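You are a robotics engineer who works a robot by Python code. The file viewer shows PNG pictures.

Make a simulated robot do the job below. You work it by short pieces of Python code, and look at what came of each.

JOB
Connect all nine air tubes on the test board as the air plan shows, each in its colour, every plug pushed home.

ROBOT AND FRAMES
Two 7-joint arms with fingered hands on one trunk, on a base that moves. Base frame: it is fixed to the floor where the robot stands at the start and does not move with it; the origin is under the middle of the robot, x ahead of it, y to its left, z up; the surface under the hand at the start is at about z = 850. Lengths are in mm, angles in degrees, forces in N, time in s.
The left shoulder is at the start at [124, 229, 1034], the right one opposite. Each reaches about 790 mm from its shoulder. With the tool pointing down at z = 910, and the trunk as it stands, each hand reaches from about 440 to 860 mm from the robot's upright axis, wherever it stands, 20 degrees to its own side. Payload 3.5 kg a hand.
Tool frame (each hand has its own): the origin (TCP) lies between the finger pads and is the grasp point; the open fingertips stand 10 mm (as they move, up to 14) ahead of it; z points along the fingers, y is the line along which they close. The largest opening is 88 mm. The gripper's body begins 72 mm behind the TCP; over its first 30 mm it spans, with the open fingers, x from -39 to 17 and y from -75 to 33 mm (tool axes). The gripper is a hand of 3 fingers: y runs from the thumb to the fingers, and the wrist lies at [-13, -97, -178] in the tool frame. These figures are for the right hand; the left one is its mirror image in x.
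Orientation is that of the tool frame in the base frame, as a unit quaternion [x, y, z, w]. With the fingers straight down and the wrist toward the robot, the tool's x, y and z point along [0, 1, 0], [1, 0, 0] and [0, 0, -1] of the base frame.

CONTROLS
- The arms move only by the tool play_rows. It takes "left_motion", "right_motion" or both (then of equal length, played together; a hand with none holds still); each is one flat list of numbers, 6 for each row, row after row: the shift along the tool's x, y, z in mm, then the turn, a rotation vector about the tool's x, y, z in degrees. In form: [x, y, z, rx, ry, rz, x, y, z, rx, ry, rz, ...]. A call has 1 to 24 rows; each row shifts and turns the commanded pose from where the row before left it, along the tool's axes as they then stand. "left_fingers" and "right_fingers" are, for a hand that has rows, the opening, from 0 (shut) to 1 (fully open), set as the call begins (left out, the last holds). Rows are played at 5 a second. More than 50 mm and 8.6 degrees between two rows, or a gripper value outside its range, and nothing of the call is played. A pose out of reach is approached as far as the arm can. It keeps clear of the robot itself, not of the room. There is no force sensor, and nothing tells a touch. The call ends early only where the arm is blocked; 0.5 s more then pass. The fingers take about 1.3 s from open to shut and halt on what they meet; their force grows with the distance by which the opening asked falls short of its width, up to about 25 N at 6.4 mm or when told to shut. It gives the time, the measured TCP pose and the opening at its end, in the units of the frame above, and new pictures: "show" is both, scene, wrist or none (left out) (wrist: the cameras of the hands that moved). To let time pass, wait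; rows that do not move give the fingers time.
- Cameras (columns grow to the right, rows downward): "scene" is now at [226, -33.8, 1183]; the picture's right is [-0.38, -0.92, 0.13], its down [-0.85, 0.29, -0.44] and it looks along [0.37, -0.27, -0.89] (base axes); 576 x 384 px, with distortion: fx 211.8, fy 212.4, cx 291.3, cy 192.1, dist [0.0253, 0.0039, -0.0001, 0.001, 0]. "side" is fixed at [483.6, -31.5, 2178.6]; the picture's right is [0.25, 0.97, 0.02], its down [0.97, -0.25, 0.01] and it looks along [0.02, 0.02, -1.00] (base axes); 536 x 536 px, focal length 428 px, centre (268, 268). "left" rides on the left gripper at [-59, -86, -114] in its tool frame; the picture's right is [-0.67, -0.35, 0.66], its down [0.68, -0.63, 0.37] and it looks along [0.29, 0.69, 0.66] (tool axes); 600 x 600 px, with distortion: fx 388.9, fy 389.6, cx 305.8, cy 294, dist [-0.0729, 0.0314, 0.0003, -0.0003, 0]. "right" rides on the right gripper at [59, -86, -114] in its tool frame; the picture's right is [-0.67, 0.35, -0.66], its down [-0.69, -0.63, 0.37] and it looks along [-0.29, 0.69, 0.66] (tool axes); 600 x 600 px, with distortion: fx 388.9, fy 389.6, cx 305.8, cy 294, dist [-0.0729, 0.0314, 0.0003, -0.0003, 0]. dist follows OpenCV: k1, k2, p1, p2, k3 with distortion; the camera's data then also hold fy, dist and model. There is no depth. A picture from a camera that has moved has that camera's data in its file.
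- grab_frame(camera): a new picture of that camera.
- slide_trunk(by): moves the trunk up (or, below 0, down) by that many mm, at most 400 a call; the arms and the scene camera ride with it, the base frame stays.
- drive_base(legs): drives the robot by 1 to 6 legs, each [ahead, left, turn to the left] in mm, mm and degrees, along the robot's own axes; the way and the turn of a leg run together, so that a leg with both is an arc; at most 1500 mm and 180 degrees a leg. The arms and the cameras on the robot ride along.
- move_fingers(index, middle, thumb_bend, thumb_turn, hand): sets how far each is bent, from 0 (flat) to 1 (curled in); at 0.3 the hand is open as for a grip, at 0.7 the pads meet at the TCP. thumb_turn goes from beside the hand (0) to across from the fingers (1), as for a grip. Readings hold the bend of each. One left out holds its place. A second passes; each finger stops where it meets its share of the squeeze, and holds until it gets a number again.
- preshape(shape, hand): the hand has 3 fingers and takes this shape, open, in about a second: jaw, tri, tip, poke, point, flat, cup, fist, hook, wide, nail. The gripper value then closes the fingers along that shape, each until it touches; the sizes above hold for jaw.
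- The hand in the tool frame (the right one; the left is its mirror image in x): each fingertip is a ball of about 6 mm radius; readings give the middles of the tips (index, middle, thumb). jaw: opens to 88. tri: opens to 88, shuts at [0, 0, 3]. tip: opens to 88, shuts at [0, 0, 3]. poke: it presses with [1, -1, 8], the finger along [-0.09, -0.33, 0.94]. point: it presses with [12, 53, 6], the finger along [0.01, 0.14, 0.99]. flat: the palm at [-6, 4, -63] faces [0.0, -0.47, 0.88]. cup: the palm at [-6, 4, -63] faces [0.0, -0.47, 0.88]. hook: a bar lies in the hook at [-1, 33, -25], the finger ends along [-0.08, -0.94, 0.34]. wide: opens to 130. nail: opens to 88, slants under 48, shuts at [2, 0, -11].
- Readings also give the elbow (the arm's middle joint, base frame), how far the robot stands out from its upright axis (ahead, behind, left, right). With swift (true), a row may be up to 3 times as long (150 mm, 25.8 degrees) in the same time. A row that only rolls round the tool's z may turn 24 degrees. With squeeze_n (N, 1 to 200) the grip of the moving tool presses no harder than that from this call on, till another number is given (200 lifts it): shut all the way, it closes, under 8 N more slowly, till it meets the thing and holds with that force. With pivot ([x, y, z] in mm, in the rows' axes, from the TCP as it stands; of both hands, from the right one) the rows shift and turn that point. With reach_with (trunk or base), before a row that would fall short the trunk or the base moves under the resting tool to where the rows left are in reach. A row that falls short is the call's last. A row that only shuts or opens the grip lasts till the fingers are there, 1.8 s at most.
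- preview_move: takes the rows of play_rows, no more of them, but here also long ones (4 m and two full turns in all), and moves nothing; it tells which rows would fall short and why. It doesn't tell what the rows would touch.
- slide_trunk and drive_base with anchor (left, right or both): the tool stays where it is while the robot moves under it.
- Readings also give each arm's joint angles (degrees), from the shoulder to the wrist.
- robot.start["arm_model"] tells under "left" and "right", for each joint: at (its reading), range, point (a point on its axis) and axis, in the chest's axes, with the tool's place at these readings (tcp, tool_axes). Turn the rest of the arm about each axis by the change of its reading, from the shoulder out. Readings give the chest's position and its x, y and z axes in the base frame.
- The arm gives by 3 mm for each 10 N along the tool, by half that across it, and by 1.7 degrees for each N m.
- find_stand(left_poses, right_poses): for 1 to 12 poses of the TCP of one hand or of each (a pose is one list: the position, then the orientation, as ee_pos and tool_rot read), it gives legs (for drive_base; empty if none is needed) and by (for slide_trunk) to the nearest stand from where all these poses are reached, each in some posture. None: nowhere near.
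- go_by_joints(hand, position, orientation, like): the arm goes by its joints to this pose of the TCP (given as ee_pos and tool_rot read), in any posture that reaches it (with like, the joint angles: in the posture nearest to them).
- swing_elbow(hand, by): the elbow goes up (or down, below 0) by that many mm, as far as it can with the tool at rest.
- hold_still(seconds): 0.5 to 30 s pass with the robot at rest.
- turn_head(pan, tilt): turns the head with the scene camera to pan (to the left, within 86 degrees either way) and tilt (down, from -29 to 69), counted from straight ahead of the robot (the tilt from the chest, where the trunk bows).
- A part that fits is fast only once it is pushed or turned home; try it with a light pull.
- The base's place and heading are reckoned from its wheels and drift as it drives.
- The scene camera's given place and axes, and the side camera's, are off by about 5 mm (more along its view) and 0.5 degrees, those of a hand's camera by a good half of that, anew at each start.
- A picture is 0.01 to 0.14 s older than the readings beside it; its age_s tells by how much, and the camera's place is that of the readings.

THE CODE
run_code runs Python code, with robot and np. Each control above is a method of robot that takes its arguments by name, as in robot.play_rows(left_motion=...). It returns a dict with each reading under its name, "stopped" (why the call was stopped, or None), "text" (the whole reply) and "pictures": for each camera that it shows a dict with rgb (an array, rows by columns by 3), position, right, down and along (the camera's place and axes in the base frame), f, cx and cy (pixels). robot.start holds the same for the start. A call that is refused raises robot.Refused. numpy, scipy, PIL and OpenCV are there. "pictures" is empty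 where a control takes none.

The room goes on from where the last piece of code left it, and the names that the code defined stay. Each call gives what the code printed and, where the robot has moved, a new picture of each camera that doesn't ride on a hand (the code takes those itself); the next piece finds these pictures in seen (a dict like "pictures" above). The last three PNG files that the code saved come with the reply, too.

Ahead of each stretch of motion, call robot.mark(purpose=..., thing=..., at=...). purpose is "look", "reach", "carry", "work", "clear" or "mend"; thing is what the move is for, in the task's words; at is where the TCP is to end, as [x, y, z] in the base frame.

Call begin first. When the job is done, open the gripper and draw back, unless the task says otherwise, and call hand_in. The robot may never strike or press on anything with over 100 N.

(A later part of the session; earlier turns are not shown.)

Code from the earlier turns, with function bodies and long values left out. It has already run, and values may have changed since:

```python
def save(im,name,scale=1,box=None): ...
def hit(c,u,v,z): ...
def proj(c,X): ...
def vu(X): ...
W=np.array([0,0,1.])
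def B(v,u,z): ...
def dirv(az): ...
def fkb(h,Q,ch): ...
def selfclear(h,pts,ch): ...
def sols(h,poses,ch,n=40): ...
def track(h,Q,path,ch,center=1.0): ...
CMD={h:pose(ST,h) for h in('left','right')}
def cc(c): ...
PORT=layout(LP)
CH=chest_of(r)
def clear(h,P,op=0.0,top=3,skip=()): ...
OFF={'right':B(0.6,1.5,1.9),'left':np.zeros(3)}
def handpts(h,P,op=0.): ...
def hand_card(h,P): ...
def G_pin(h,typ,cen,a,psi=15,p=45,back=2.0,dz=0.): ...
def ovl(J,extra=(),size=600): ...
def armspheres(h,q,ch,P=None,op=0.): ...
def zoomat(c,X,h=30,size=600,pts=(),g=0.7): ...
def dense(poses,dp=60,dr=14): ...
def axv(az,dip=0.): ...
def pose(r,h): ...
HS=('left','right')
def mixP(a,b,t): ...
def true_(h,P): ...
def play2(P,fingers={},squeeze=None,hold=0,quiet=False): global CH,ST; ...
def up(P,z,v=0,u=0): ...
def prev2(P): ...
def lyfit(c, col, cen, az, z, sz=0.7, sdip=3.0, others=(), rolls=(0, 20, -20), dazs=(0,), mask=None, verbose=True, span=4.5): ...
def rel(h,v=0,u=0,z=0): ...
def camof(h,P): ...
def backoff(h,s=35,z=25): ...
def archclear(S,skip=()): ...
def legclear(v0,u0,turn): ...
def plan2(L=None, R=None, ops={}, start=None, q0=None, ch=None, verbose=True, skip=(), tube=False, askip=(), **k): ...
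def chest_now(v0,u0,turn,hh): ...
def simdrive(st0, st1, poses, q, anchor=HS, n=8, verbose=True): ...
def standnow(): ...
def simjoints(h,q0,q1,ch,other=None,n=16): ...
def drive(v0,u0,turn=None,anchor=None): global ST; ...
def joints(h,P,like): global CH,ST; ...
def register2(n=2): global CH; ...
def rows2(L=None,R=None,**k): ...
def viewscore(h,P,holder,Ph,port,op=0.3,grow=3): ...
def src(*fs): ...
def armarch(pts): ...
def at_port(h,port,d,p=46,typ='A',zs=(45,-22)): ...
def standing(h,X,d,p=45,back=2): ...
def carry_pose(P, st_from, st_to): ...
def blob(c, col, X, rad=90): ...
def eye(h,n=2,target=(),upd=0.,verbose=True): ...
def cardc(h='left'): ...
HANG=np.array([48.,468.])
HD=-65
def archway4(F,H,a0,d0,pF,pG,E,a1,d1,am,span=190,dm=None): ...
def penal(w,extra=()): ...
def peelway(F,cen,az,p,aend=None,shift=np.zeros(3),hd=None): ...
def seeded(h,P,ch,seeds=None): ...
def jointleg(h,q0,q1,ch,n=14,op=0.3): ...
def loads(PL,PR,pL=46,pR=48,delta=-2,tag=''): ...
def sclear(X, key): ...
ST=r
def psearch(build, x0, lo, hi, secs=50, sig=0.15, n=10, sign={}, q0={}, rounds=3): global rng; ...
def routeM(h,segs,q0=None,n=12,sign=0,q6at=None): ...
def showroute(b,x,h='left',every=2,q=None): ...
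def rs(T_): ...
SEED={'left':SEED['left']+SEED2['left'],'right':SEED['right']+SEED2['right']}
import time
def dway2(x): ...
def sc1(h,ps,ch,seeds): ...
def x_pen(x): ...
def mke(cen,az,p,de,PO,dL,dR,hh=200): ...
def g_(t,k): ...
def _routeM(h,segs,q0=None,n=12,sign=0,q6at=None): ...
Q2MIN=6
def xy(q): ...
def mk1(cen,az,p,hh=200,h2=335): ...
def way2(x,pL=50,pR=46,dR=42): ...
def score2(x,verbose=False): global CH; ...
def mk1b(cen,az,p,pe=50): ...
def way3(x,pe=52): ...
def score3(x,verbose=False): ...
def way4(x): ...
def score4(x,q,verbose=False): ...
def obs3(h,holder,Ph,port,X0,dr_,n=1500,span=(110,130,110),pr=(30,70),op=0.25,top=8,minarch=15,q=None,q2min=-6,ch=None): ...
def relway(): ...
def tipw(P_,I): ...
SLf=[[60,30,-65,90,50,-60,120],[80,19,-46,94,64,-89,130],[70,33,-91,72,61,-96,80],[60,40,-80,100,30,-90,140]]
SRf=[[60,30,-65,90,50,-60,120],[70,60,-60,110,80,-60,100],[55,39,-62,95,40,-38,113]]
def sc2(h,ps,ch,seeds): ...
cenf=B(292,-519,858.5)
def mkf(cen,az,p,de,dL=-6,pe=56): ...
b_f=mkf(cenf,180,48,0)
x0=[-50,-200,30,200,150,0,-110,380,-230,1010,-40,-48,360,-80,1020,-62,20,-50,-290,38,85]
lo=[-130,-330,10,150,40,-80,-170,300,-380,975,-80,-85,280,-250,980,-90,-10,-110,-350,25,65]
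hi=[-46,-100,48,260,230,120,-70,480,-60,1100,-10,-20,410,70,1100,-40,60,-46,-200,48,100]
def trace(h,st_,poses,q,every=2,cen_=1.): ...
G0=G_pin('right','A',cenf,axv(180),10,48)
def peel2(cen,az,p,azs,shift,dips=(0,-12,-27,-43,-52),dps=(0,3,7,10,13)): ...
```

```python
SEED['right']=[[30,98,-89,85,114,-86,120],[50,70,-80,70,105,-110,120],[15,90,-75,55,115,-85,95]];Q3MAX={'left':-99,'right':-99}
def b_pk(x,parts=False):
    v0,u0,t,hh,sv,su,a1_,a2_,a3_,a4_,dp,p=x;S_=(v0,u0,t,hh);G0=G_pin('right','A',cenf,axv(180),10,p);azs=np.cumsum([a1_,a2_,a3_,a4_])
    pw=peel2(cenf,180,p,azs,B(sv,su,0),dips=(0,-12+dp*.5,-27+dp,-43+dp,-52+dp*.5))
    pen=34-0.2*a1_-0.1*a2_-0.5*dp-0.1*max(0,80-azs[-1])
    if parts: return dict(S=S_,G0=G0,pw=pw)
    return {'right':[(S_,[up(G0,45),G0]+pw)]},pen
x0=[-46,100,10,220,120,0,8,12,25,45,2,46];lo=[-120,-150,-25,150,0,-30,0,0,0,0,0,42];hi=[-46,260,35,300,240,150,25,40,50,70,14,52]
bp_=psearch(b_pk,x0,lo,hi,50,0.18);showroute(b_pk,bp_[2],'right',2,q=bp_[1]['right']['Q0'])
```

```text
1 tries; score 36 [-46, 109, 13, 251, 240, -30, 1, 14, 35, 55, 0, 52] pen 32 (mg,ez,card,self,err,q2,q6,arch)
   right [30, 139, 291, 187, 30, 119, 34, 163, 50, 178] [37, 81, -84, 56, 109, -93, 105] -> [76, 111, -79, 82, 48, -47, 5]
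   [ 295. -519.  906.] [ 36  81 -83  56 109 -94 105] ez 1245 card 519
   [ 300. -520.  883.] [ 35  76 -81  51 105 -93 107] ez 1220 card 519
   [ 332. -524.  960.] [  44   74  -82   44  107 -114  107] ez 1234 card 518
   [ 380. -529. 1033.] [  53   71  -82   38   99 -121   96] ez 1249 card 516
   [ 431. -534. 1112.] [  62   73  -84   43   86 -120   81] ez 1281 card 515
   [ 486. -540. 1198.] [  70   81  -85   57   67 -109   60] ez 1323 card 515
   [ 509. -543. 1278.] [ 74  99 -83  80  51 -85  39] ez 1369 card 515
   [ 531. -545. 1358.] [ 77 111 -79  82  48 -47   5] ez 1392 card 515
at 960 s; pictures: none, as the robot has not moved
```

```python
import inspect
def _routeM(h,segs,q0=None,n=12,sign=0,q6at=None):
    ch=chest_now(*segs[0][0])
    if q0 is None:
        S=[s for s in sols(h,[segs[0][1][0]],ch,n)[0] if s[0][5]*sign>=0]
        if not S: return None
        Q=np.array([s[0] for s in S])
    else: Q=np.atleast_2d(np.array(q0,float))
    Q0=Q.copy();det=[];last=None;ends=[]
    for st_,poses in segs:
        c2=chest_now(*st_)
        if last is not None and not ANCH: Q_=c2[1]@ch[1].T;poses=[(c2[0]+Q_@(last[0]-ch[0]),Q_@last[1])]+poses
        ch=c2;T=track(h,Q,dense(poses) if len(poses)>1 else poses,ch);Q=T['Q'];last=poses[-1];H=T['hist'][1:];q2=H[:,:,1].min(0);q6=np.abs(H[:,:,5]).max(0);ends.append(Q)
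        aa=armarch(fkb(h,H.reshape(-1,7),ch)[2]).reshape(H.shape[:2]).min(0)
        det.append(np.array([T['mg'],(T['ez']-925)/2,np.minimum(T['card']/1.8,min(hand_card(h,p_) for p_ in poses)/1.2)+5,T['self']/1.5+5,30-T['err']*10,(q2+Q2MIN)*1.6,160-q6,aa/1.5+15,np.full(len(Q),99.),(-H[:,:,2].max(0)-Q3MAX[h])]))
    d=np.min(det,0);d[8]=np.abs(H[-3:,:,5]).min(0)+3;sc=d.min(0);i=int(sc.argmax())
    return dict(s=float(sc[i]),det=d[:,i].round().astype(int).tolist(),Q0=Q0[i].round().astype(int).tolist(),Q=Q[i].round().astype(int).tolist(),ends=[e[i] for e in ends])
ANCH=True;Q2MIN=12;Q3MAX={'left':-99,'right':0};SEED['right']=[[37,81,-84,56,109,-93,105]]
def mkf(de,dL=-7,pe=58,p=50):
    G0=G_pin('right','A',cenf,axv(180),10,p)
    def b(x,parts=False):
        u0,t,hh,hv,hu,hz,a0,am,ev_,eu,ez,a1,dd,vb,ub,tb,dR=x;S_=np.array((-46,u0,t,hh));SB=np.array((vb,ub,tb,hh));H=B(hv,hu,hz);E=B(ev_,eu,ez);d0=a0-de;d1=a1-de+dd
        w=archway4('right',H,a0,d0,(68,pe),46,E,a1,d1,am,span=205,dm=am-de+dd/2);gr=standing('left',H,d0,46);pre=(gr[0]-dirv(d0)*75+W*5,gr[1])
        top=G_pin('right','A',H+dirv(a0)*HANG[0]+W*HANG[1],axv(a0,HD),0,67,2,0);pw=peel2(cenf,180,p,(2,16,50,105),B(225,-20,0))
        m1=mixP(pw[-1],top,0.4);m1=(m1[0]+W*0.35*(top[0][2]-pw[-1][0][2]),m1[1])
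        col=np.array([H+W*z for z in range(-30,260,20)])
        pen=penal({'right':w['right'],'left':[pre,gr]+w['left']},[archclear((col,np.full(len(col),8.)))[0]/2,clear('left',gr,0.3,1)[0][1]/2])
        f={'left':[standing('left',PORT['3B']+B(-25,0,120),dL-10,46)]+at_port('left','3B',dL,46),'right':[standing('right',PORT['GRIPB']+B(-35,0,120),dR,pe)]+at_port('right','GRIPB',dR,pe)}
        pen=min(pen,32)-0.15*max(0,abs(dd)-25)-0.15*max(0,abs(am-(a0+a1)/2)-15)
        if parts: return dict(S=S_,SB=SB,H=H,pw=pw,top=top,pre=pre,gr=gr,w=w,G0=G0,a0=a0,d0=d0,f=f,E=E,a1=a1,d1=d1,am=am,m1=m1)
        return {'right':[(tuple(S_),[up(G0,45),G0]+pw+[m1,top])]+[(tuple(S_+(SB-S_)*k),[top]) for k in(0.25,0.5,0.75)]+[(tuple(SB),[top]+w['right']+f['right'])],'left':[(tuple(SB),[pre,gr]+w['left']+f['left'])]},pen
    return b
b_f=mkf(0)
#   u0, t, hh,  hv,  hu,  hz,  a0, am, ev, eu,  ez, a1,dd, vb,  ub,tb,dR
x0=[109,13,235,390,-170,1010,-35,-45,370,-20,1020,-62,20,-60,-315,40,90]
lo=[40,0,200,300,-380,975,-80,-85,280,-250,980,-90,-10,-110,-370,25,65]
hi=[180,22,260,470,0,1120,10,-20,410,70,1120,-40,60,-46,-220,48,100]
bf_=psearch(b_f,x0,lo,hi,52,0.15)
```

```text
1 tries; score 29 [74, 13, 232, 414, -120, 1120, -39, -32, 295, 55, 1007, -61, 17, -75, -319, 29, 85] pen 32 (mg,ez,card,self,err,q2,q6,arch)
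   right [28, 35, 299, 63, 30, 52, 24, 132, 40, 24] [40, 87, -85, 69, 111, -99, 114] -> [16, 21, -25, 90, 11, -37, 105]
   left [27, 53, 152, 51, 30, 27, 57, 92, 66, 123] [46, 25, -36, 117, 50, -101, 131] -> [37, 5, -26, 64, -5, -63, 133]
at 960 s; pictures: none, as the robot has not moved
```

```python
xf=bf_[2].copy();FF=b_f(xf,True);print(legclear(*FF['SB'][:3]))
for de in(0,-15,15):
  for dR in(60,75,90):
    PL=at_port('left','3B',-7,46,zs=(2,))[0];PR_=at_port('right','GRIPB',dR,56,zs=(-13,))[0];r_=loads(PL,PR_,46,56,de,str((de,dR)));print('        ',[(round(sclear(r_['X'][2:-2],k_)),k_) for k_ in('4B-TUCKA','3A-GRIPA','4A-TUCKB')],np.array([vu(x) for x in r_['X'][4:-2:6]]).round().astype(int).tolist())
PRg=at_port('right','GRIPB',80,56,zs=(2,))[0];PL3=at_port('left','3B',-7,46,zs=(2,))[0]
print('left sees GRIPB')
for X,d in(((438,70,975),-7),((420,65,990),-30),((400,60,980),-45),((400,60,980),-60),((390,50,1000),-70)):
    Po=standing('left',B(*X),d,46);print(X,d,np.round(viewscore('left',Po,'right',PRg,'GRIPB',0.12),2),proj(cc(camof('left',Po)),PORT['GRIPB']+W*20).round())
print('right sees 3B')
for X,d in(((464,-156,960),85),((464,-156,960),65),((400,-150,960),85),((380,-140,960),75),((360,-120,960),70)):
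    Po=standing('right',B(*X),d,56);print(X,d,np.round(viewscore('right',Po,'left',PL3,'3B',0.12),2),proj(cc(camof('right',Po)),PORT['3B']+W*20).round())
```

```text
26
(0, 60) hinge [-2.9  3.5] side [4.6 4.9] tw -10.4 ok apex [ 455.  -50. 1095.] arch 14
         [(14, '4B-TUCKA'), (20, '3A-GRIPA'), (21, '4A-TUCKB')] [[439, 57, 1022], [452, -30, 1095], [465, -130, 1043]]
(0, 75) hinge [-4.2  3.5] side [5.2 7.5] tw -14.3 ok apex [ 456.  -50. 1095.] arch 13
         [(13, '4B-TUCKA'), (19, '3A-GRIPA'), (19, '4A-TUCKB')] [[439, 57, 1022], [453, -30, 1095], [466, -130, 1042]]
(0, 90) hinge [-5.5  2.4] side [ 5.8 10.3] tw -18.2 ok apex [ 457.  -49. 1095.] arch 13
         [(13, '4B-TUCKA'), (18, '3A-GRIPA'), (18, '4A-TUCKB')] [[439, 57, 1022], [454, -30, 1095], [468, -130, 1042]]
(-15, 60) hinge [-1.5  1.8] side [4.1 3.3] tw -6.5 ok apex [ 454.  -50. 1095.] arch 14
         [(14, '4B-TUCKA'), (21, '3A-GRIPA'), (22, '4A-TUCKB')] [[440, 57, 1022], [451, -30, 1094], [464, -131, 1043]]
(-15, 75) hinge [-2.9  2.1] side [4.6 5.6] tw -10.4 ok apex [ 455.  -50. 1095.] arch 14
         [(14, '4B-TUCKA'), (20, '3A-GRIPA'), (21, '4A-TUCKB')] [[439, 57, 1022], [452, -30, 1095], [465, -130, 1043]]
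(-15, 90) hinge [-4.2  1.4] side [5.2 8.2] tw -14.3 ok apex [ 456.  -50. 1095.] arch 13
         [(13, '4B-TUCKA'), (19, '3A-GRIPA'), (19, '4A-TUCKB')] [[439, 57, 1022], [453, -30, 1095], [466, -130, 1042]]
(15, 60) hinge [-4.2  5.3] side [5.2 6.4] tw -14.3 ok apex [ 456.  -50. 1095.] arch 13
         [(13, '4B-TUCKA'), (19, '3A-GRIPA'), (19, '4A-TUCKB')] [[439, 57, 1022], [453, -30, 1095], [466, -130, 1042]]
(15, 75) hinge [-5.5  5. ] side [5.8 9.3] tw -18.1 ok apex [ 457.  -49. 1095.] arch 13
         [(13, '4B-TUCKA'), (18, '3A-GRIPA'), (18, '4A-TUCKB')] [[439, 57, 1022], [454, -30, 1095], [468, -130, 1042]]
(15, 90) hinge [-6.8  3.7] side [ 6.5 12.5] tw -22.0 ok apex [ 459.  -49. 1095.] arch 13
         [(13, '4B-TUCKA'), (17, '3A-GRIPA'), (17, '4A-TUCKB')] [[438, 57, 1022], [455, -29, 1095], [469, -129, 1042]]
left sees GRIPB
(438, 70, 975) -7 [  0.   268.3  -60.85  51.02] [ 9488. 13997.]
(420, 65, 990) -30 [  0.   308.3  -53.43  46.48] [1064.  889.]
(400, 60, 980) -45 [  0.   325.14 -50.25  41.06] [795. 516.]
(400, 60, 980) -60 [  0.   342.01 -53.01  38.64] [690. 404.]
(390, 50, 1000) -70 [ 6.0000e-02  3.6309e+02 -5.2370e+01  4.0040e+01] [598. 361.]
right sees 3B
(464, -156, 960) 85 [  0.   343.75  76.59  31.63] [-40. 410.]
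(464, -156, 960) 65 [  0.   318.35  71.69  34.49] [-172.  561.]
(400, -150, 960) 85 [  0.81 357.16  64.68  30.31] [ 41. 339.]
(380, -140, 960) 75 [  0.76 348.71  57.43  31.13] [ 26. 357.]
(360, -120, 960) 70 [  0.89 340.33  50.42  31.99] [ 44. 353.]
at 960 s; pictures: none, as the robot has not moved
```

```python
def mkf(de,dL=-7,pe=58,p=50):
    G0=G_pin('right','A',cenf,axv(180),10,p)
    def b(x,parts=False):
        u0,t,hh,hv,hu,hz,a0,am,ev_,eu,ez,a1,dd,vb,ub,tb,dR=x;S_=np.array((-46,u0,t,hh));SB=np.array((vb,ub,tb,hh));H=B(hv,hu,hz);E=B(ev_,eu,ez);d0=a0-de;d1=a1-de+dd
        w=archway4('right',H,a0,d0,(68,pe),46,E,a1,d1,am,span=205,dm=(d0+d1)/2);gr=standing('left',H,d0,46);pre=(gr[0]-dirv(d0)*75+W*5,gr[1])
        top=G_pin('right','A',H+dirv(a0)*HANG[0]+W*HANG[1],axv(a0,HD),0,67,2,0);pw=peel2(cenf,180,p,(2,16,50,100),B(225,-20,0))
        m1=mixP(pw[-1],top,0.4);m1=(m1[0]+W*0.35*(top[0][2]-pw[-1][0][2]),m1[1])
        col=np.array([H+W*z for z in range(-30,260,20)])
        pen=penal({'right':w['right'],'left':[pre,gr]+w['left']},[archclear((col,np.full(len(col),8.)))[0]/2,clear('left',gr,0.3,1)[0][1]/2,legclear(*SB[:3])-12])
        PO=standing('right',B(378,-128,965),88,pe)
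        f={'left':[standing('left',PORT['3B']+B(-15,0,95),dL-5,46)]+at_port('left','3B',dL,46),'right':[PO,standing('right',PORT['GRIPB']+B(-20,0,70),dR,pe)]+at_port('right','GRIPB',dR,pe)}
        L_=np.linalg.norm(E-H)+np.linalg.norm(E-PORT['3B']-W*75)+np.linalg.norm(w['right'][-1][0]-PO[0])
        pen=min(pen,32)-0.15*max(0,abs(dd)-25)-0.15*max(0,abs(am-(a0+a1)/2)-20)-0.03*max(0,L_-380)
        if parts: return dict(S=S_,SB=SB,H=H,pw=pw,top=top,pre=pre,gr=gr,w=w,G0=G0,a0=a0,d0=d0,f=f,E=E,a1=a1,d1=d1,am=am,m1=m1,PO=PO)
        return {'right':[(tuple(S_),[up(G0,45),G0]+pw+[m1,top])]+[(tuple(S_+(SB-S_)*k),[top]) for k in(0.25,0.5,0.75)]+[(tuple(SB),[top]+w['right']+f['right'])],'left':[(tuple(SB),[pre,gr]+w['left']+f['left'])]},pen
    return b
b_f=mkf(-60)
x0=[74,13,232,400,-110,1080,-80,-75,360,30,1020,-85,5,-70,-290,32,80]
lo=[40,0,200,300,-300,975,-110,-110,280,-150,980,-115,-25,-110,-370,22,60]
hi=[180,22,260,470,30,1150,-60,-40,410,80,1120,-55,30,-46,-220,48,100]
bf_=psearch(b_f,x0,lo,hi,52,0.15)
```

```text
1 tries; score 14 [53, 6, 241, 409, -104, 1080, -73, -75, 386, 46, 1012, -83, 0, -69, -299, 30, 87] pen 32 (mg,ez,card,self,err,q2,q6,arch)
   right [14, 52, 291, 29, 30, 36, 10, 146, 37, 36] [48, 75, -85, 64, 110, -108, 119] -> [17, 32, -36, 91, 3, -34, 125]
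   left [13, 57, 159, 42, 30, 13, 30, 92, 65, 126] [42, 9, -49, 115, 36, -133, 168] -> [36, 2, -29, 62, -8, -62, 135]
at 960 s; pictures: none, as the robot has not moved
```

```python
x0=bf_[2].copy();x0[6]=-88;x0[7]=-80;x0[3:6]=(400,-130,1080)
lo[6]=-115;bf2=psearch(b_f,x0,lo,hi,52,0.12);print(bf_[0],bf2[0])
```

```text
1 tries; score 15 [40, 2, 260, 401, -143, 1028, -79, -96, 398, 69, 1003, -86, -3, -88, -293, 25, 93] pen 27 (mg,ez,card,self,err,q2,q6,arch)
   right [15, 77, 277, 33, 30, 40, 11, 143, 20, 49] [51, 65, -85, 57, 108, -110, 118] -> [29, 34, -49, 76, 7, -17, 121]
   left [12, 63, 141, 34, 30, 17, 46, 92, 62, 123] [38, 14, -58, 110, 26, -117, 168] -> [35, 2, -25, 57, -13, -59, 138]
14.065021551378798 14.600335752010258
at 960 s; pictures: none, as the robot has not moved
```

```python
PRg=at_port('right','GRIPB',68,56,zs=(2,))[0];SB=(-70,-305,30,232);chB=chest_now(*SB)
print(legclear(*SB[:3]),sc2('right',at_port('right','GRIPB',68,56),chB,SRf),sc2('left',at_port('left','3B',-7,46),chB,SLf))
own=camof('right',PRg)['position'];ro=PORT['GRIPB']-own;ro/=np.linalg.norm(ro)
for X,d in(((330,30,960),-60),((330,30,960),-68),((350,40,960),-68),((300,10,950),-55),((320,10,930),-62),((370,50,960),-75)):
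    Po=standing('left',B(*X),d,46);k=cc(camof('left',Po));r2=PORT['GRIPB']-k['position'];print(X,d,np.round(viewscore('left',Po,'right',PRg,'GRIPB',0.12),2),proj(k,PORT['GRIPB']+W*20).round(),'verg %.0f'%np.degrees(np.arccos(ro@r2/np.linalg.norm(r2))),sc2('left',[Po,Po],chB,SLf+[[50,30,-50,100,50,-60,100]]))
    r_=loads(Po,PRg,46,56,0,'      ')
```

```text
43 (26, 0, [15, 20, -32, 95, -8, -59, 141]) (18, 0, [43, 13, -46, 66, 6, -69, 150])
(330, 30, 960) -60 [  0.   352.6  -38.48  33.3 ] [608. 297.] verg 42 (30, 2, [39, 47, -52, 96, 59, -35, 79])
       hinge [ 7.1 -9.1] side [-4.5 -6.1] tw 16.4 ok apex [ 387.  -64. 1119.] arch 59
(330, 30, 960) -68 [  0.81 359.41 -40.54  32.59] [567. 272.] verg 44 (30, 6, [47, 50, -61, 91, 80, -27, 57])
       hinge [  6.3 -10. ] side [-5.8 -7.4] tw 18.5 ok apex [ 386.  -64. 1119.] arch 61
(350, 40, 960) -68 [ 6.0000e-02  3.5272e+02 -4.4540e+01  3.3290e+01] [593. 290.] verg 46 (29, 6, [50, 48, -62, 85, 88, -26, 50])
       hinge [ 6.1 -8.9] side [-4.7 -6.1] tw 15.6 ok apex [ 398.  -58. 1120.] arch 56
(300, 10, 950) -55 [ 6.0000e-02  3.5408e+02 -3.0790e+01  3.1230e+01] [597. 272.] verg 39 (30, 2, [50, 55, -74, 107, 24, -32, 128])
       hinge [ 6.4 -9.5] side [-6.5 -7.3] tw 19.9 ok apex [ 370.  -71. 1113.] arch 65
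(320, 10, 930) -62 [  0.43 335.44 -34.71  29.19] [584. 245.] verg 43 (30, 2, [37, 45, -54, 96, 55, -31, 78])
       hinge [-0.8 -9.8] side [-9.7 -5.4] tw 19.6 ok apex [ 392.  -76. 1107.] arch 59
(370, 50, 960) -75 [ 2.6000e-01  3.5361e+02 -5.0530e+01  3.3190e+01] [586. 286.] verg 50 (30, 2, [50, 41, -55, 72, 111, -38, 24])
       hinge [ 5.9 -8. ] side [-4.6 -6.1] tw 14.5 ok apex [ 408.  -52. 1120.] arch 52
at 960 s; pictures: none, as the robot has not moved
```

```python
def mkf(de=0,dL=-7,pe=58,p=50):
    G0=G_pin('right','A',cenf,axv(180),10,p)
    def b(x,parts=False):
        u0,t,hh,hv,hu,hz,a0,am,ev_,eu,ez,a1,dd,vb,ub,tb,dR=x;S_=np.array((-46,u0,t,hh));SB=np.array((vb,ub,tb,hh));H=B(hv,hu,hz);E=B(ev_,eu,ez);d0=a0-de;d1=a1-de+dd
        w=archway4('right',H,a0,d0,(68,pe),46,E,a1,d1,am,span=205,dm=(d0+d1)/2);gr=standing('left',H,d0,46);pre=(gr[0]-dirv(d0)*75+W*5,gr[1])
        top=G_pin('right','A',H+dirv(a0)*HANG[0]+W*HANG[1],axv(a0,HD),0,67,2,0);pw=peel2(cenf,180,p,(2,16,50,105),B(225,-20,0))
        m1=mixP(pw[-1],top,0.4);m1=(m1[0]+W*0.35*(top[0][2]-pw[-1][0][2]),m1[1])
        col=np.array([H+W*z for z in range(-30,260,20)])
        pen=penal({'right':w['right'],'left':[pre,gr]+w['left']},[archclear((col,np.full(len(col),8.)))[0]/2,clear('left',gr,0.3,1)[0][1]/2,legclear(*SB[:3])-12])
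        PO=standing('left',B(332,32,962),-71,46)
        f={'left':[PO,standing('left',PORT['3B']+B(-35,-5,85),dL-12,46)]+at_port('left','3B',dL,46),'right':[standing('right',PORT['GRIPB']+B(-10,0,80),dR,pe)]+at_port('right','GRIPB',dR,pe)}
        L_=np.linalg.norm(E-H)+np.linalg.norm(E-PO[0])+np.linalg.norm(w['right'][-1][0]-f['right'][0][0])
        pen=min(pen,32)-0.15*max(0,abs(dd)-25)-0.15*max(0,abs(am-(a0+a1)/2)-15)-0.03*max(0,L_-300)
        if parts: return dict(S=S_,SB=SB,H=H,pw=pw,top=top,pre=pre,gr=gr,w=w,G0=G0,a0=a0,d0=d0,f=f,E=E,a1=a1,d1=d1,am=am,m1=m1,PO=PO)
        return {'right':[(tuple(S_),[up(G0,45),G0]+pw+[m1,top])]+[(tuple(S_+(SB-S_)*k),[top]) for k in(0.25,0.5,0.75)]+[(tuple(SB),[top]+w['right']+f['right'])],'left':[(tuple(SB),[pre,gr]+w['left']+f['left'])]},pen
    return b
b_f=mkf(0)
x0=[74,13,232,400,-100,1090,-39,-40,315,45,1005,-61,5,-70,-305,30,70]
lo=[40,0,200,300,-300,975,-80,-85,280,-100,975,-85,-25,-110,-370,22,60]
hi=[180,22,260,470,30,1150,-15,-20,400,80,1100,-40,30,-46,-220,48,78]
bf_=psearch(b_f,x0,lo,hi,52,0.12)
```

```text
1 tries; score 28 [72, 12, 229, 416, -97, 1089, -46, -61, 320, 49, 1004, -69, 3, -67, -310, 29, 71] pen 23 (mg,ez,card,self,err,q2,q6,arch)
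   right [26, 26, 302, 48, 30, 44, 23, 148, 55, 27] [42, 85, -85, 69, 111, -101, 115] -> [12, 15, -27, 95, -10, -52, 131]
   left [30, 53, 103, 56, 30, 32, 80, 92, 70, 131] [59, 46, -57, 114, 51, -71, 133] -> [37, 8, -32, 68, -2, -67, 138]
at 960 s; pictures: none, as the robot has not moved
```

```python
xf=bf_[2].copy()
for hh in(201,229):
    y=xf.copy();y[2]=hh;w_,pen=b_f(y);print(hh,[(h,routeM(h,w_[h])['det']) for h in HS])
S0=standnow();FF=b_f(xf,True);S1=(-46,72,12,S0[3]);SB=(-67,-310,29,S0[3])
Pn={h:true_(h,CMD[h]) for h in HS}
def rob(st_,x,y,z): return B(st_[0],st_[1],z)+dirv(st_[2])*x+dirv(st_[2]+90)*y
b1=backoff('left',22,8);b2=backoff('left',55,35);b3=(B(665,335,1080),standing('left',B(0,0,0),-140,55)[1]);b4=standing('left',B(630,370,1270),-120,55)
r1=backoff('right',45,25);r2=standing('right',rob(S0,420,-60,1010),S0[2]+75,46);r3=standing('right',rob(S0,390,-320,1040),S0[2]+45,46)
P,info,qe=plan2([b1,b2,b3,b4],[backoff('right',15,8),r1,r2,r3],ops={'left':0.27},skip=('plugLIFTA',))
print([clear('left',p_,0.27,1)[0][1] for p_ in P['left'][:6]],[(round(a[0]),a[1][:2]) for a in [archclear(handpts('left',p_,0.27)) for p_ in P['left']]])
P2,q2,ch2=simdrive(S0,S1,{h:P[h][-1] for h in HS},qe,anchor=(),n=12);print({h:(vu(P2[h][0]).round(),q2[h].round()) for h in HS})
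P3,q3,ch3=simdrive(S1,SB,P2,q2,anchor=(),n=12);print(vu(P3['left'][0]))
pre=up(FF['G0'],55);qp=seeded('right',pre,ch2)[0];print(qp.round(),jointleg('right',q2['right'],qp,ch2).round());simjoints('right',q2['right'],qp,ch2)
ql=seeded('left',FF['pre'],ch3,[[59,46,-57,114,51,-71,133]])[0];print(ql.round(),jointleg('left',q3['left'],ql,ch3).round());simjoints('left',q3['left'],ql,ch3)
```

```text
201 [('left', [27, 33, 103, 51, 30, 29, 69, 92, 76, 123]), ('right', [22, 14, 294, 49, 30, 50, 18, 148, 63, 29])]
229 [('left', [30, 53, 103, 56, 30, 32, 80, 92, 70, 131]), ('right', [26, 26, 302, 48, 30, 44, 23, 148, 55, 27])]
   left {'err': 0.0, 'mg': 4, 'ez': 1166, 'card': 26, 'self': 270, 'clear': ('thumb/lift', 17.1, 1), 'q': [48, 116, -49, 82, -30, 59, 168], 'arch': (19, '2B-LIFTA', 1), 'archend': 229}
   right {'err': 18.1, 'mg': 4, 'ez': 930, 'card': 97, 'self': 45, 'clear': ('index/plug1B', 28.6, 1), 'q': [-32, 105, 10, 140, 24, -48, 168], 'arch': (33, '1B-STOPB', 1), 'archend': 476}
   {'gap': (207, 0), 'rows': 15}
[2.9, 14.4, 40.8, 57.3, 74.1, 94.1] [(14, '2B'), (19, '2B'), (38, '2A'), (45, '2A'), (46, '2A'), (50, '2A'), (59, '2A'), (71, '2A'), (86, '2A'), (102, '2A'), (121, '2A'), (143, '2A'), (166, '2A'), (190, '2A'), (216, '2A'), (229, '2A')]
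   drive (mg,card,arch,clear,err) {'left': [4, 150, 241, 338, 0], 'right': [4, 452, 99, 144, 7]} leg 179
{'left': (array([ 296.,  656., 1273.]), array([ 16., 119., -24.,  80., -18.,  58., 162.])), 'right': (array([ 401., -162., 1044.]), array([-21.,  98.,   0., 140.,  28., -51., 160.]))}
   drive (mg,card,arch,clear,err) {'left': [12, 161, 366, 415, 0], 'right': [4, 475, 109, 143, 7]} leg 33
[  89.4  348.2 1273.2]
[  45.   93.  -83.   77.  113. -104.  117.] [ 98. 458. 418. 114. -23.  23. 170.]
   joints: arch,clear,card,self,gap,ez,wall [98, 26, 458, 170, 999, 1244, 418] tcp [[405, -165, 1043], [429, -268, 975], [413, -360, 921], [375, -434, 892], [331, -486, 891], [295, -519, 916]]
[ 63.  48. -54. 118.  56. -76. 136.] [ 76.  45. 485.  43. 172.  34. 171.]
   joints: arch,clear,card,self,gap,ez,wall [74, 156, 56, 171, 999, 1160, 484] tcp [[89, 348, 1273], [109, 386, 1213], [176, 368, 1144], [271, 279, 1094], [347, 129, 1082], [362, -41, 1097]]
at 960 s; pictures: none, as the robot has not moved
```

```python
xf[2]=S0[3];FF=b_f(xf,True);SB=tuple(FF['SB'])
Lride=up(carry_pose(FF['pre'],SB,S0),125);Lride=(Lride[0]-dirv(S0[2])*15,Lride[1]);print(vu(Lride[0]))
for X,d,p in(((660,330,1220),-150,55),((650,320,1230),-140,60),((660,340,1200),-145,65)):
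  for Rx in((440,-470,1020,20),):
    b3=standing('left',B(660,335,1060),-143,58);b4=standing('left',B(*X),d,p)
    r1=backoff('right',45,25);r2=standing('right',rob(S0,450,-100,1000),S0[2]+65,46);r3=standing('right',rob(S0,*Rx[:3]),S0[2]+Rx[3],46)
    P,info,qe=plan2([b1,b2,b3,b4],[backoff('right',15,8),r1,r2,r3],ops={'left':0.27},skip=('plugLIFTA',))
    ql=seeded('left',Lride,CH,[[70,55,-65,110,65,-60,115]])[0];print(ql.round(),jointleg('left',qe['left'],ql,CH).round());simjoints('left',qe['left'],ql,CH,armspheres('right',qe['right'],CH,None,0.3))
P2,q2,ch2=simdrive(S0,S1,{'left':Lride,'right':r3},{'left':ql,'right':qe['right']},anchor=(),n=12);print({h:(vu(P2[h][0]).round(),q2[h].round()) for h in HS})
P3,q3,ch3=simdrive(S1,SB,P2,q2,anchor=(),n=12);print(vu(P3['left'][0]))
pre=up(FF['G0'],55);qp=seeded('right',pre,ch2)[0];print(qp.round(),jointleg('right',q2['right'],qp,ch2).round());simjoints('right',q2['right'],qp,ch2)
```

```text
[ 302.6   24.6 1222.4]
   left {'err': 0.0, 'mg': 22, 'ez': 1166, 'card': 26, 'self': 270, 'clear': ('thumb/lift', 16.9, 1), 'q': [85, 77, -91, 24, -48, 118, 118], 'arch': (19, '2B-LIFTA', 1), 'archend': 186}
   right {'err': 0.0, 'mg': 8, 'ez': 977, 'card': 97, 'self': 88, 'clear': ('index/plug1B', 28.4, 1), 'q': [-2, 36, 23, 124, 45, -89, 111], 'arch': (33, '1B-STOPB', 1), 'archend': 559}
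   {'gap': (207, 0), 'rows': 19}
[ 86.  57. -57. 120.  79. -80. 141.] [149. 100.  76.  -0. 312.  50. 157.]
   joints: arch,clear,card,self,gap,ez,wall [139, 288, 100, 157, 360, 1278, 72] tcp [[662, 331, 1223], [644, 178, 1240], [594, 54, 1292], [521, -19, 1314], [416, -35, 1281], [303, 25, 1222]]
   left {'err': 0.0, 'mg': 32, 'ez': 1166, 'card': 26, 'self': 270, 'clear': ('thumb/lift', 16.9, 1), 'q': [85, 92, -90, 52, -31, 89, 140], 'arch': (19, '2B-LIFTA', 1), 'archend': 187}
   right {'err': 0.0, 'mg': 8, 'ez': 977, 'card': 97, 'self': 88, 'clear': ('index/plug1B', 28.4, 1), 'q': [-2, 36, 23, 124, 45, -89, 111], 'arch': (33, '1B-STOPB', 1), 'archend': 559}
   {'gap': (207, 0), 'rows': 19}
[ 86.  57. -57. 120.  79. -80. 141.] [151. 100. 110.  26. 333.  50. 157.]
   joints: arch,clear,card,self,gap,ez,wall [146, 301, 100, 157, 360, 1278, 106] tcp [[652, 321, 1233], [627, 178, 1271], [577, 72, 1308], [506, 5, 1309], [407, -15, 1272], [303, 25, 1222]]
   left {'err': 0.0, 'mg': 31, 'ez': 1166, 'card': 26, 'self': 270, 'clear': ('thumb/lift', 16.9, 1), 'q': [77, 82, -88, 33, -33, 110, 125], 'arch': (19, '2B-LIFTA', 1), 'archend': 172}
   right {'err': 0.0, 'mg': 8, 'ez': 977, 'card': 97, 'self': 88, 'clear': ('index/plug1B', 28.4, 1), 'q': [-2, 36, 23, 124, 45, -89, 111], 'arch': (33, '1B-STOPB', 1), 'archend': 559}
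   {'gap': (207, 0), 'rows': 19}
[ 86.  57. -57. 120.  79. -80. 141.] [129.  96.  79.  10. 296.  50. 157.]
   joints: arch,clear,card,self,gap,ez,wall [124, 272, 96, 157, 360, 1273, 75] tcp [[662, 341, 1203], [648, 190, 1225], [603, 69, 1270], [527, -7, 1288], [416, -26, 1264], [303, 25, 1222]]
   drive (mg,card,arch,clear,err) {'left': [25, 100, 106, 283, 0], 'right': [21, 497, 143, 147, 0]} leg 179
{'left': (array([ 430.,  197., 1222.]), array([ 80.,  53., -50., 119.,  78., -85., 139.])), 'right': (array([ 480., -298., 1024.]), array([  2.,  28.,  27., 123.,  44., -91., 103.]))}
   drive (mg,card,arch,clear,err) {'left': [25, 157, 111, 283, 0], 'right': [20, 554, 155, 158, 0]} leg 35
[ 349.4  -48.3 1222.4]
[  45.   93.  -83.   77.  113. -104.  117.] [ 22. 424. 342.  18. -67. -16. 179.]
   joints: arch,clear,card,self,gap,ez,wall [21, -18, 424, 179, 999, 971, 342] tcp [[480, -298, 1024], [504, -185, 975], [478, -166, 906], [435, -243, 856], [379, -379, 859], [295, -519, 916]]
at 960 s; pictures: none, as the robot has not moved
```

```python
b3=standing('left',B(660,335,1060),-143,58);b4=standing('left',B(650,320,1230),-140,60)
Rride=carry_pose(up(FF['G0'],105),S1,S0);print(vu(Rride[0]))
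for s_,z_ in((40,50),(60,90)):
    P,info,qe=plan2([b1,b2,b3,b4],[backoff('right',s_*f,z_*f) for f in(0.1,0.3,0.65,1)],ops={'left':0.27},skip=('plugLIFTA',))
    qp=seeded('right',Rride,CH,[[48,93,-85,80,113,-104,117]])[0];print(qp.round(),jointleg('right',qe['right'],qp,CH).round());simjoints('right',qe['right'],qp,CH)
P2,q2,ch2=simdrive(S0,S1,{'left':Lride,'right':Rride},{'left':ql,'right':qp},anchor=(),n=12);print({h:(vu(P2[h][0]).round(),q2[h].round()) for h in HS})
```

```text
[-383.5 -221.   965.6]
   left {'err': 0.0, 'mg': 32, 'ez': 1166, 'card': 26, 'self': 270, 'clear': ('thumb/lift', 17.3, 1), 'q': [89, 91, -97, 52, -28, 89, 139], 'arch': (19, '2B-LIFTA', 1), 'archend': 187}
   right {'err': 0.0, 'mg': 30, 'ez': 1010, 'card': 97, 'self': 84, 'clear': ('index/plug1B', 22.8, 1), 'q': [46, 13, -50, 99, 43, -69, 99], 'arch': (28, '1B-STOPB', 1), 'archend': 55}
   {'gap': (207, 0), 'rows': 10}
[  51.  100.  -85.   83.  118. -111.  119.] [  54.  142.  484.   -0. -104. -103.  107.]
   joints: arch,clear,card,self,gap,ez,wall [54, -40, 142, 107, 999, 1019, 484] tcp [[363, 142, 979], [265, 20, 869], [119, -103, 816], [-54, -195, 824], [-229, -236, 880], [-384, -221, 966]]
   left {'err': 0.0, 'mg': 32, 'ez': 1166, 'card': 26, 'self': 270, 'clear': ('thumb/lift', 17.3, 1), 'q': [89, 91, -97, 52, -28, 89, 139], 'arch': (19, '2B-LIFTA', 1), 'archend': 187}
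   right {'err': 0.0, 'mg': 30, 'ez': 1010, 'card': 97, 'self': 86, 'clear': ('index/plug1B', 24.0, 1), 'q': [48, 16, -46, 105, 50, -75, 101], 'arch': (29, '1B-STOPB', 1), 'archend': 77}
   {'gap': (207, 0), 'rows': 10}
[  51.  100.  -85.   83.  118. -111.  119.] [ 77. 169. 497.   5. -80. -78. 119.]
   joints: arch,clear,card,self,gap,ez,wall [76, -7, 169, 119, 999, 1033, 497] tcp [[350, 126, 1019], [261, 13, 906], [122, -103, 845], [-48, -192, 842], [-224, -234, 888], [-384, -221, 966]]
   drive (mg,card,arch,clear,err) {'left': [25, 100, 106, 283, 0], 'right': [47, 491, 275, 103, 0]} leg 179
{'left': (array([ 430.,  197., 1222.]), array([ 80.,  53., -50., 119.,  78., -85., 139.])), 'right': (array([ 295., -519.,  966.]), array([  49.,   99.,  -82.,   82.,  117., -111.,  118.]))}
at 960 s; pictures: none, as the robot has not moved
```

```python
qr=np.array(ST['right_joint angles'])
way=[Pn['right'],backoff('right',45,30),standing('right',rob(S0,530,-100,1080),S0[2]+65,40),standing('right',rob(S0,500,-450,1100),S0[2]+30,15),Rride]
for cen_ in(0.3,1.): trace('right',S0,way,qr,4,cen_)
for X,d,p in(((500,-420,1080),30,30),((480,-450,1100),20,10),((520,-380,1120),35,35)):
    r3=standing('right',rob(S0,*X),S0[2]+d,p);T=track('right',qr,dense([Pn['right'],backoff('right',45,30),standing('right',rob(S0,530,-100,1060),S0[2]+68,42),r3]),CH);q_=T['Q'][0]
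    P2,q2,ch2=simdrive(S0,S1,{'left':Lride,'right':r3},{'left':ql,'right':q_},anchor=(),n=6);pre=up(FF['G0'],60);qp=seeded('right',pre,ch2)[0];print(q_.round(),jointleg('right',q_,qp,ch2).round());simjoints('right',q_,qp,ch2)
```

```text
[389. 172. 929.] [ 44   7 -54  88  34 -58  98] ez 1012 self 82
   [ 285.    2. 1034.] [ 42  28 -36 114  50 -87 113] ez 1037 self 139
   [ 143. -158. 1091.] [  39   48  -18  119   71 -112  127] ez 1090 self 193
   [ -42. -300. 1104.] [  33   69   -8  106   83 -120  125] ez 1159 self 271
   [-237. -255. 1025.] [  12   90  -12   99  110 -128  133] ez 1229 self 313
   err [0.] mg [25.]
   [389. 172. 929.] [ 44   7 -54  88  34 -58  98] ez 1012 self 82
   [ 285.    2. 1034.] [ 41  27 -35 114  50 -88 112] ez 1032 self 136
   [ 143. -158. 1091.] [  38   46  -16  119   71 -115  126] ez 1080 self 191
   [ -42. -300. 1104.] [  33   70   -9  106   83 -119  125] ez 1164 self 272
   [-237. -255. 1025.] [  17   95  -21  100  110 -120  130] ez 1254 self 312
   err [0.] mg [25.]
   drive (mg,card,arch,clear,err) {'left': [25, 104, 108, 283, 0], 'right': [29, 487, 68, 170, 0]} leg 179
[  21.   61.    3.  116.   69. -109.  126.] [ 31. 468. 322.  94. -12.  32. 248.]
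   joints: arch,clear,card,self,gap,ez,wall [31, 37, 467, 248, 999, 1103, 322] tcp [[527, -234, 1090], [512, -232, 1013], [479, -272, 950], [431, -344, 912], [369, -432, 903], [295, -519, 921]]
   drive (mg,card,arch,clear,err) {'left': [25, 104, 108, 283, 0], 'right': [28, 492, 105, 203, 0]} leg 179
[  41.   78.  -23.  108.   95. -129.  146.] [ 74. 495. 335. 143.  10.  50. 264.]
   joints: arch,clear,card,self,gap,ez,wall [73, 58, 495, 264, 999, 1209, 335] tcp [[514, -266, 1110], [492, -301, 1045], [457, -346, 992], [411, -401, 953], [356, -459, 929], [295, -519, 921]]
   drive (mg,card,arch,clear,err) {'left': [25, 104, 108, 283, 0], 'right': [29, 471, 51, 192, 0]} leg 179
[  28.   60.    1.  116.   72. -109.  126.] [ 27. 450. 310.  88.  -7.  36. 241.]
   joints: arch,clear,card,self,gap,ez,wall [27, 42, 450, 241, 999, 1112, 310] tcp [[538, -191, 1130], [525, -198, 1044], [493, -248, 971], [443, -329, 923], [377, -425, 907], [295, -519, 921]]
at 960 s; pictures: none, as the robot has not moved
```

```python
robot.mark(purpose='clear',thing='yellow plug in LIFT A',at=[float(x) for x in b4[0]])
rows2([rel('left',0,0,-1)],None,fingers={'left':0.27},quiet=True)
b1=backoff('left',22,8);b2=backoff('left',55,35);r3=standing('right',rob(S0,480,-450,1100),S0[2]+20,10)
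P,info,qe=plan2([b1,b2,b3,b4],[backoff('right',12,8),backoff('right',45,30),standing('right',rob(S0,530,-100,1060),S0[2]+68,42),r3],ops={'left':0.27},skip=('plugLIFTA',))
print([clear('left',p_,0.27,1)[0][1] for p_ in P['left'][:5]])
if info['left']['card']>20 and prev2(P):
    play2(P);print(cardc())
```

```text
Traceback (most recent call last):
  File "code628", line 2, in <module>
    rows2([rel('left',0,0,-1)],None,fingers={'left':0.27},quiet=True)
           ~~~^^^^^^^^^^^^^^^
  File "code168", line 2, in rel
    def rel(h,v=0,u=0,z=0): return true_(h,sh(h,v,u,z))
                                           ~~^^^^^^^^^
TypeError: 'numpy.ndarray' object is not callable
at 960 s; pictures: none, as the robot has not moved
```

```python
def sh(h,v=0,u=0,z=0): return (CMD[h][0]+B(v,u,z),CMD[h][1])
import types,dis
bad=set()
for n_,f0 in list(globals().items()):
    if isinstance(f0,types.FunctionType) and f0.__globals__ is globals():
        def codes(c_):
            yield c_
            for k_ in c_.co_consts:
                if isinstance(k_,types.CodeType): yield from codes(k_)
        for c_ in codes(f0.__code__):
            for ins in dis.get_instructions(c_):
                if ins.opname=='LOAD_GLOBAL' and 'NULL' in ins.argrepr and ins.argval in globals() and not callable(globals()[ins.argval]) and not isinstance(globals()[ins.argval],types.ModuleType) and not isinstance(globals()[ins.argval],(dict,list)): bad.add((n_,ins.argval))
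print(sorted(bad));print(vu(rel('left',0,0,-1)[0]),vu(true_('left',CMD['left'])[0]));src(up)
```

```text
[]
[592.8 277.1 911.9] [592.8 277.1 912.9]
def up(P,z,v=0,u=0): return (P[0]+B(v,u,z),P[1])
at 960 s; pictures: none, as the robot has not moved
```

```python
robot.mark(purpose='clear',thing='yellow plug in LIFT A',at=[float(x) for x in b4[0]])
rows2([rel('left',0,0,-1)],None,fingers={'left':0.27},quiet=True)
b1=backoff('left',22,8);b2=backoff('left',55,35);r3=standing('right',rob(S0,480,-450,1100),S0[2]+20,10)
P,info,qe=plan2([b1,b2,b3,b4],[backoff('right',12,8),backoff('right',45,30),standing('right',rob(S0,530,-100,1060),S0[2]+68,42),r3],ops={'left':0.27},skip=('plugLIFTA',))
print([clear('left',p_,0.27,1)[0][1] for p_ in P['left'][:5]])
cr=eye('right',4,verbose=False)
if info['left']['card']>20 and prev2(P):
    play2(P);print(cardc())
save(np.hstack([zoomat(cr,PORT[k_]+W*10,h=hh_,size=500,g=0.9) for k_,hh_ in(('LIFTA',26),('1B',60))]),'a.png')
```

```text
left {'err': 0.0, 'mg': 31, 'ez': 1163, 'card': 24, 'self': 268, 'clear': ('thumb/lift', 16.1, 1), 'q': [84, 91, -90, 52, -31, 89, 140], 'arch': (19, '2B-LIFTA', 1), 'archend': 187}
   right {'err': 0.0, 'mg': 23, 'ez': 1011, 'card': 97, 'self': 87, 'clear': ('index/plug1B', 27.1, 1), 'q': [44, 80, -27, 108, 95, -125, 145], 'arch': (32, '1B-STOPB', 1), 'archend': 478}
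   {'gap': (207, 0), 'rows': 19}
[2.9, 14.3, 39.8, 51.6, 61.7]
every row is in reach
left vu [ 650.6  321.9 1235.5] meas-cmd(vu) [ 1.2 -0.7 -0.9] rot [-0.1  0.1 -0.4] w 25.5 q [ 104   90 -123   52  -17   89  133] elbow [ 451.   558.6 1342.6] t 966.0 stopped: None
right vu [ -58.2 -283.6 1101.5] meas-cmd(vu) [-11.1   0.3  10.8] rot [0.3 0.1 0.1] w 23.2 q [  39   76  -18  109   96 -133  147] elbow [-328.1  -82.6 1194. ] t 966.0 stopped: None
138.04044998850446
at 966 s; pictures: scene, side, a.png
```

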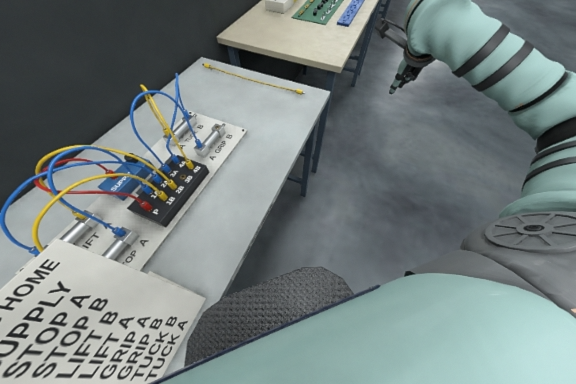

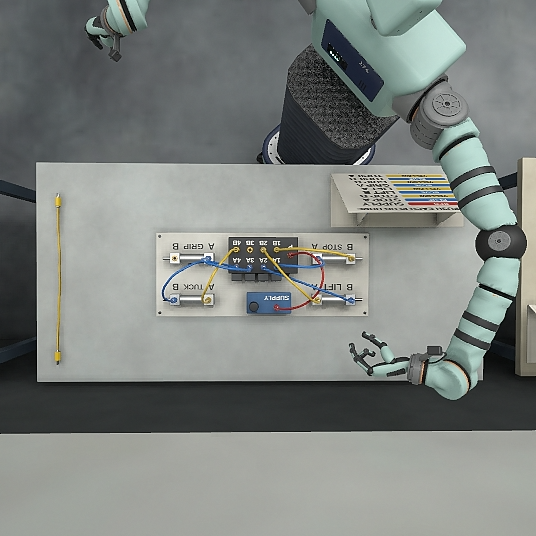

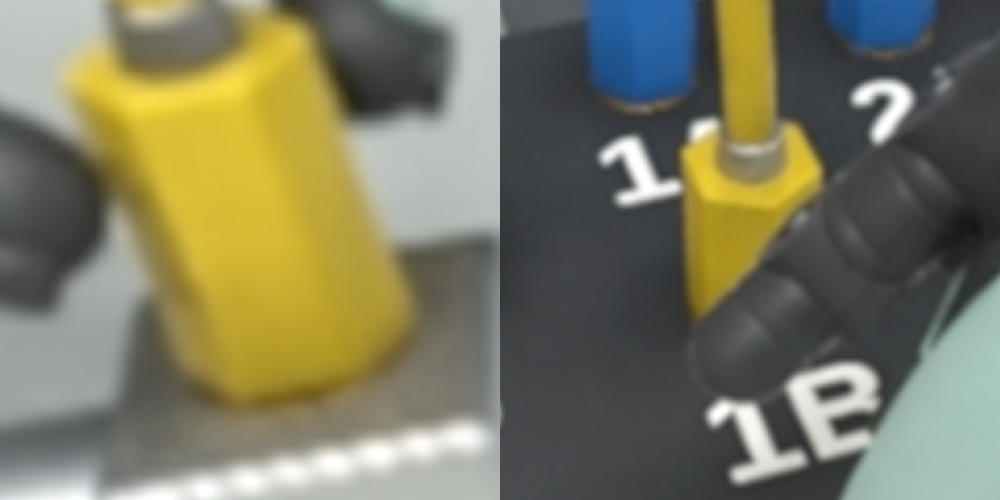

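```python
OFF['left']=np.array([-0.3,-1,1.]);ql=seeded('left',Lride,CH,[[78,55,-58,116,70,-72,130]])[0];jl=jointleg('left',ST['left_joint angles'],ql,CH);print(ql.round(),jl.round());simjoints('left',ST['left_joint angles'],ql,CH)
if jl.min()>10:
    robot.mark(purpose='reach',thing='last yellow tube, for 3B and GRIP B',at=[float(x) for x in Lride[0]])
    joints('left',Lride,ql);print(cardc())
    S0=standnow();P2,q2,ch2=simdrive(S0,S1,{h:true_(h,CMD[h]) for h in HS},{h:ST[h+'_joint angles'] for h in HS},anchor=(),n=12);print({h:(vu(P2[h][0]).round(),q2[h].round()) for h in HS})
```

```text
[ 85.  57. -55. 120.  79. -80. 140.] [138.  99. 114.  39. 323.  50. 158.]
   joints: arch,clear,card,self,gap,ez,wall [134, 303, 99, 158, 999, 1274, 110] tcp [[648, 323, 1236], [626, 176, 1254], [574, 63, 1273], [496, -4, 1270], [397, -17, 1246], [303, 25, 1222]]
left vu [ 302.6   24.3 1220.3] meas-cmd(vu) [ 0.  -1.3 -1.1] rot [-0.  -0.1 -0.2] w 25.3 q [ 85  57 -55 121  79 -80 141] elbow [ 460.   401.8 1274.4] t 969.3 stopped: None
100.06539915278657
   drive (mg,card,arch,clear,err) {'left': [25, 95, 106, 283, 0], 'right': [27, 492, 105, 203, 0]} leg 179
{'left': (array([ 430.,  197., 1222.]), array([ 79.,  52., -49., 119.,  78., -86., 139.])), 'right': (array([ 516., -269., 1104.]), array([  55.,   87.,  -45.,  108.,   95., -113.,  143.]))}
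at 969 s; pictures: scene, side
```

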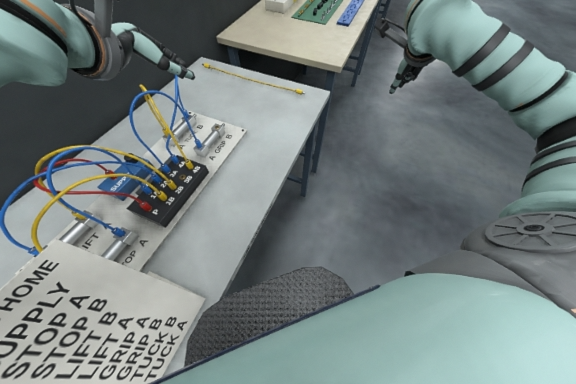

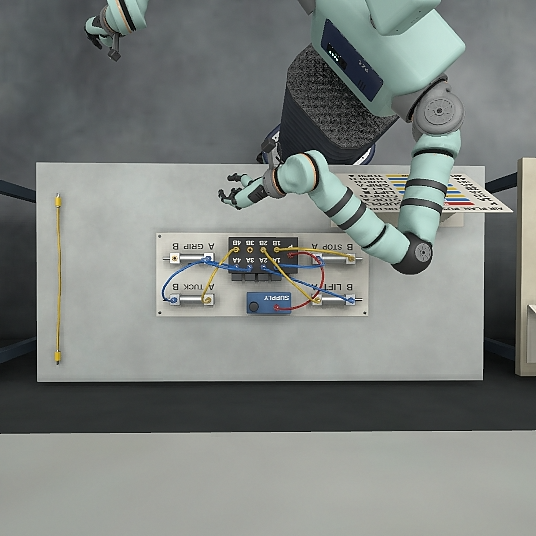

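```python
G0=FF['G0'];robot.mark(purpose='reach',thing='last yellow tube, for 3B and GRIP B',at=[float(x) for x in G0[0]])
drive(-46,72,12);print(standnow())
for h in HS: print(h,vu(pose(ST,h)[0]),ST[h+'_joint angles'])
register2()
for h in HS: eye(h,1)
```

```text
leg [  96. -300.   60.] now (array([-44.9,  73.6]), np.float64(12.923145729539218)) None | time_s: 973.0
(np.float64(-44.9), np.float64(73.6), np.float64(12.923145729539218), 201.0)
left [ 427.7  202.6 1221.9] [84.8, 57.2, -55.3, 120.7, 78.6, -80.6, 141.5]
right [ 519.2 -262.4 1100.6] [39.0, 75.6, -18.4, 108.9, 96.0, -133.5, 147.1]
too few ports 1
left fix by 3B true-cmd [ 0.  -5.8  0.2]
right fix by  true-cmd [-7.9 -1.1 16.2]
at 973 s; pictures: scene, side
```

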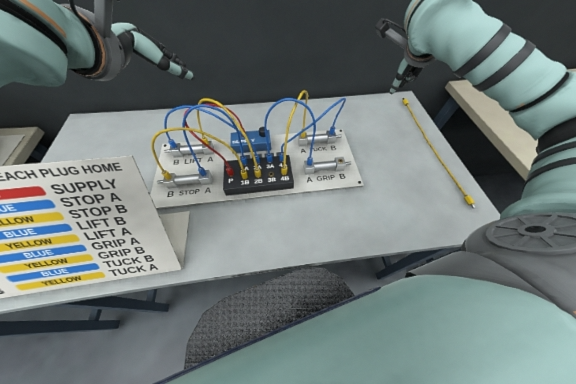

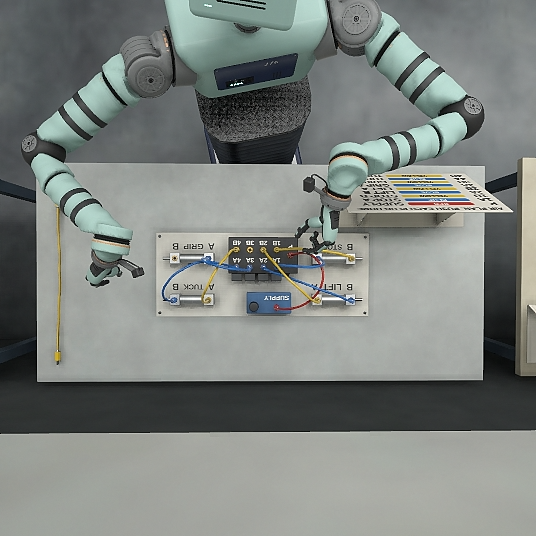

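```python
OFF['right']=np.array([-0.3,-1,1.]);pre=up(G0,55);qp=seeded('right',pre,CH,[[45,90,-85,74,112,-103,117]])[0];jl=jointleg('right',ST['right_joint angles'],qp,CH);print(qp.round(),jl.round());simjoints('right',ST['right_joint angles'],qp,CH)
if jl[[0,1,2,3,5,6]].min()>10 and jl[4]>-5:
    joints('right',pre,qp)
    c=eye('right',3);px=blob(c,'y',cenf,70);X_=hit(cc(c),*px,858.5);print(vu(X_))
    PPf=lyfit(c,'y',X_,180,858.5,rolls=(0,15,-15,30),span=6)
    save(np.hstack([ovl(PPf,size=600),c['rgb']]),'a.png')
```

```text
[  45.   95.  -85.   79.  114. -103.  117.] [ 60. 489. 331. 138.   4.  50. 262.]
   joints: arch,clear,card,self,gap,ez,wall [59, 52, 489, 262, 999, 1193, 331] tcp [[517, -261, 1105], [495, -290, 1039], [460, -335, 985], [414, -391, 945], [359, -454, 922], [295, -519, 916]]
right vu [ 296.6 -516.9  915.1] meas-cmd(vu) [1.2 1.5 0.5] rot [-0.   0.1 -0.1] w 23.2 q [  44   96  -82   81  114 -104  118] elbow [ 145.3 -435.8 1256.5] t 975.5 stopped: None
right fix by  true-cmd [ 0.1 -0.2  0.7]
[ 295.4 -512.9  858.5]
plug [ 300.  -513.3  858.9] az 179.7 dip -0.9 corner 3 support [0.92, 0.91, 0.92, 0.91] med 0.10
at 976 s; pictures: scene, side, a.png
```

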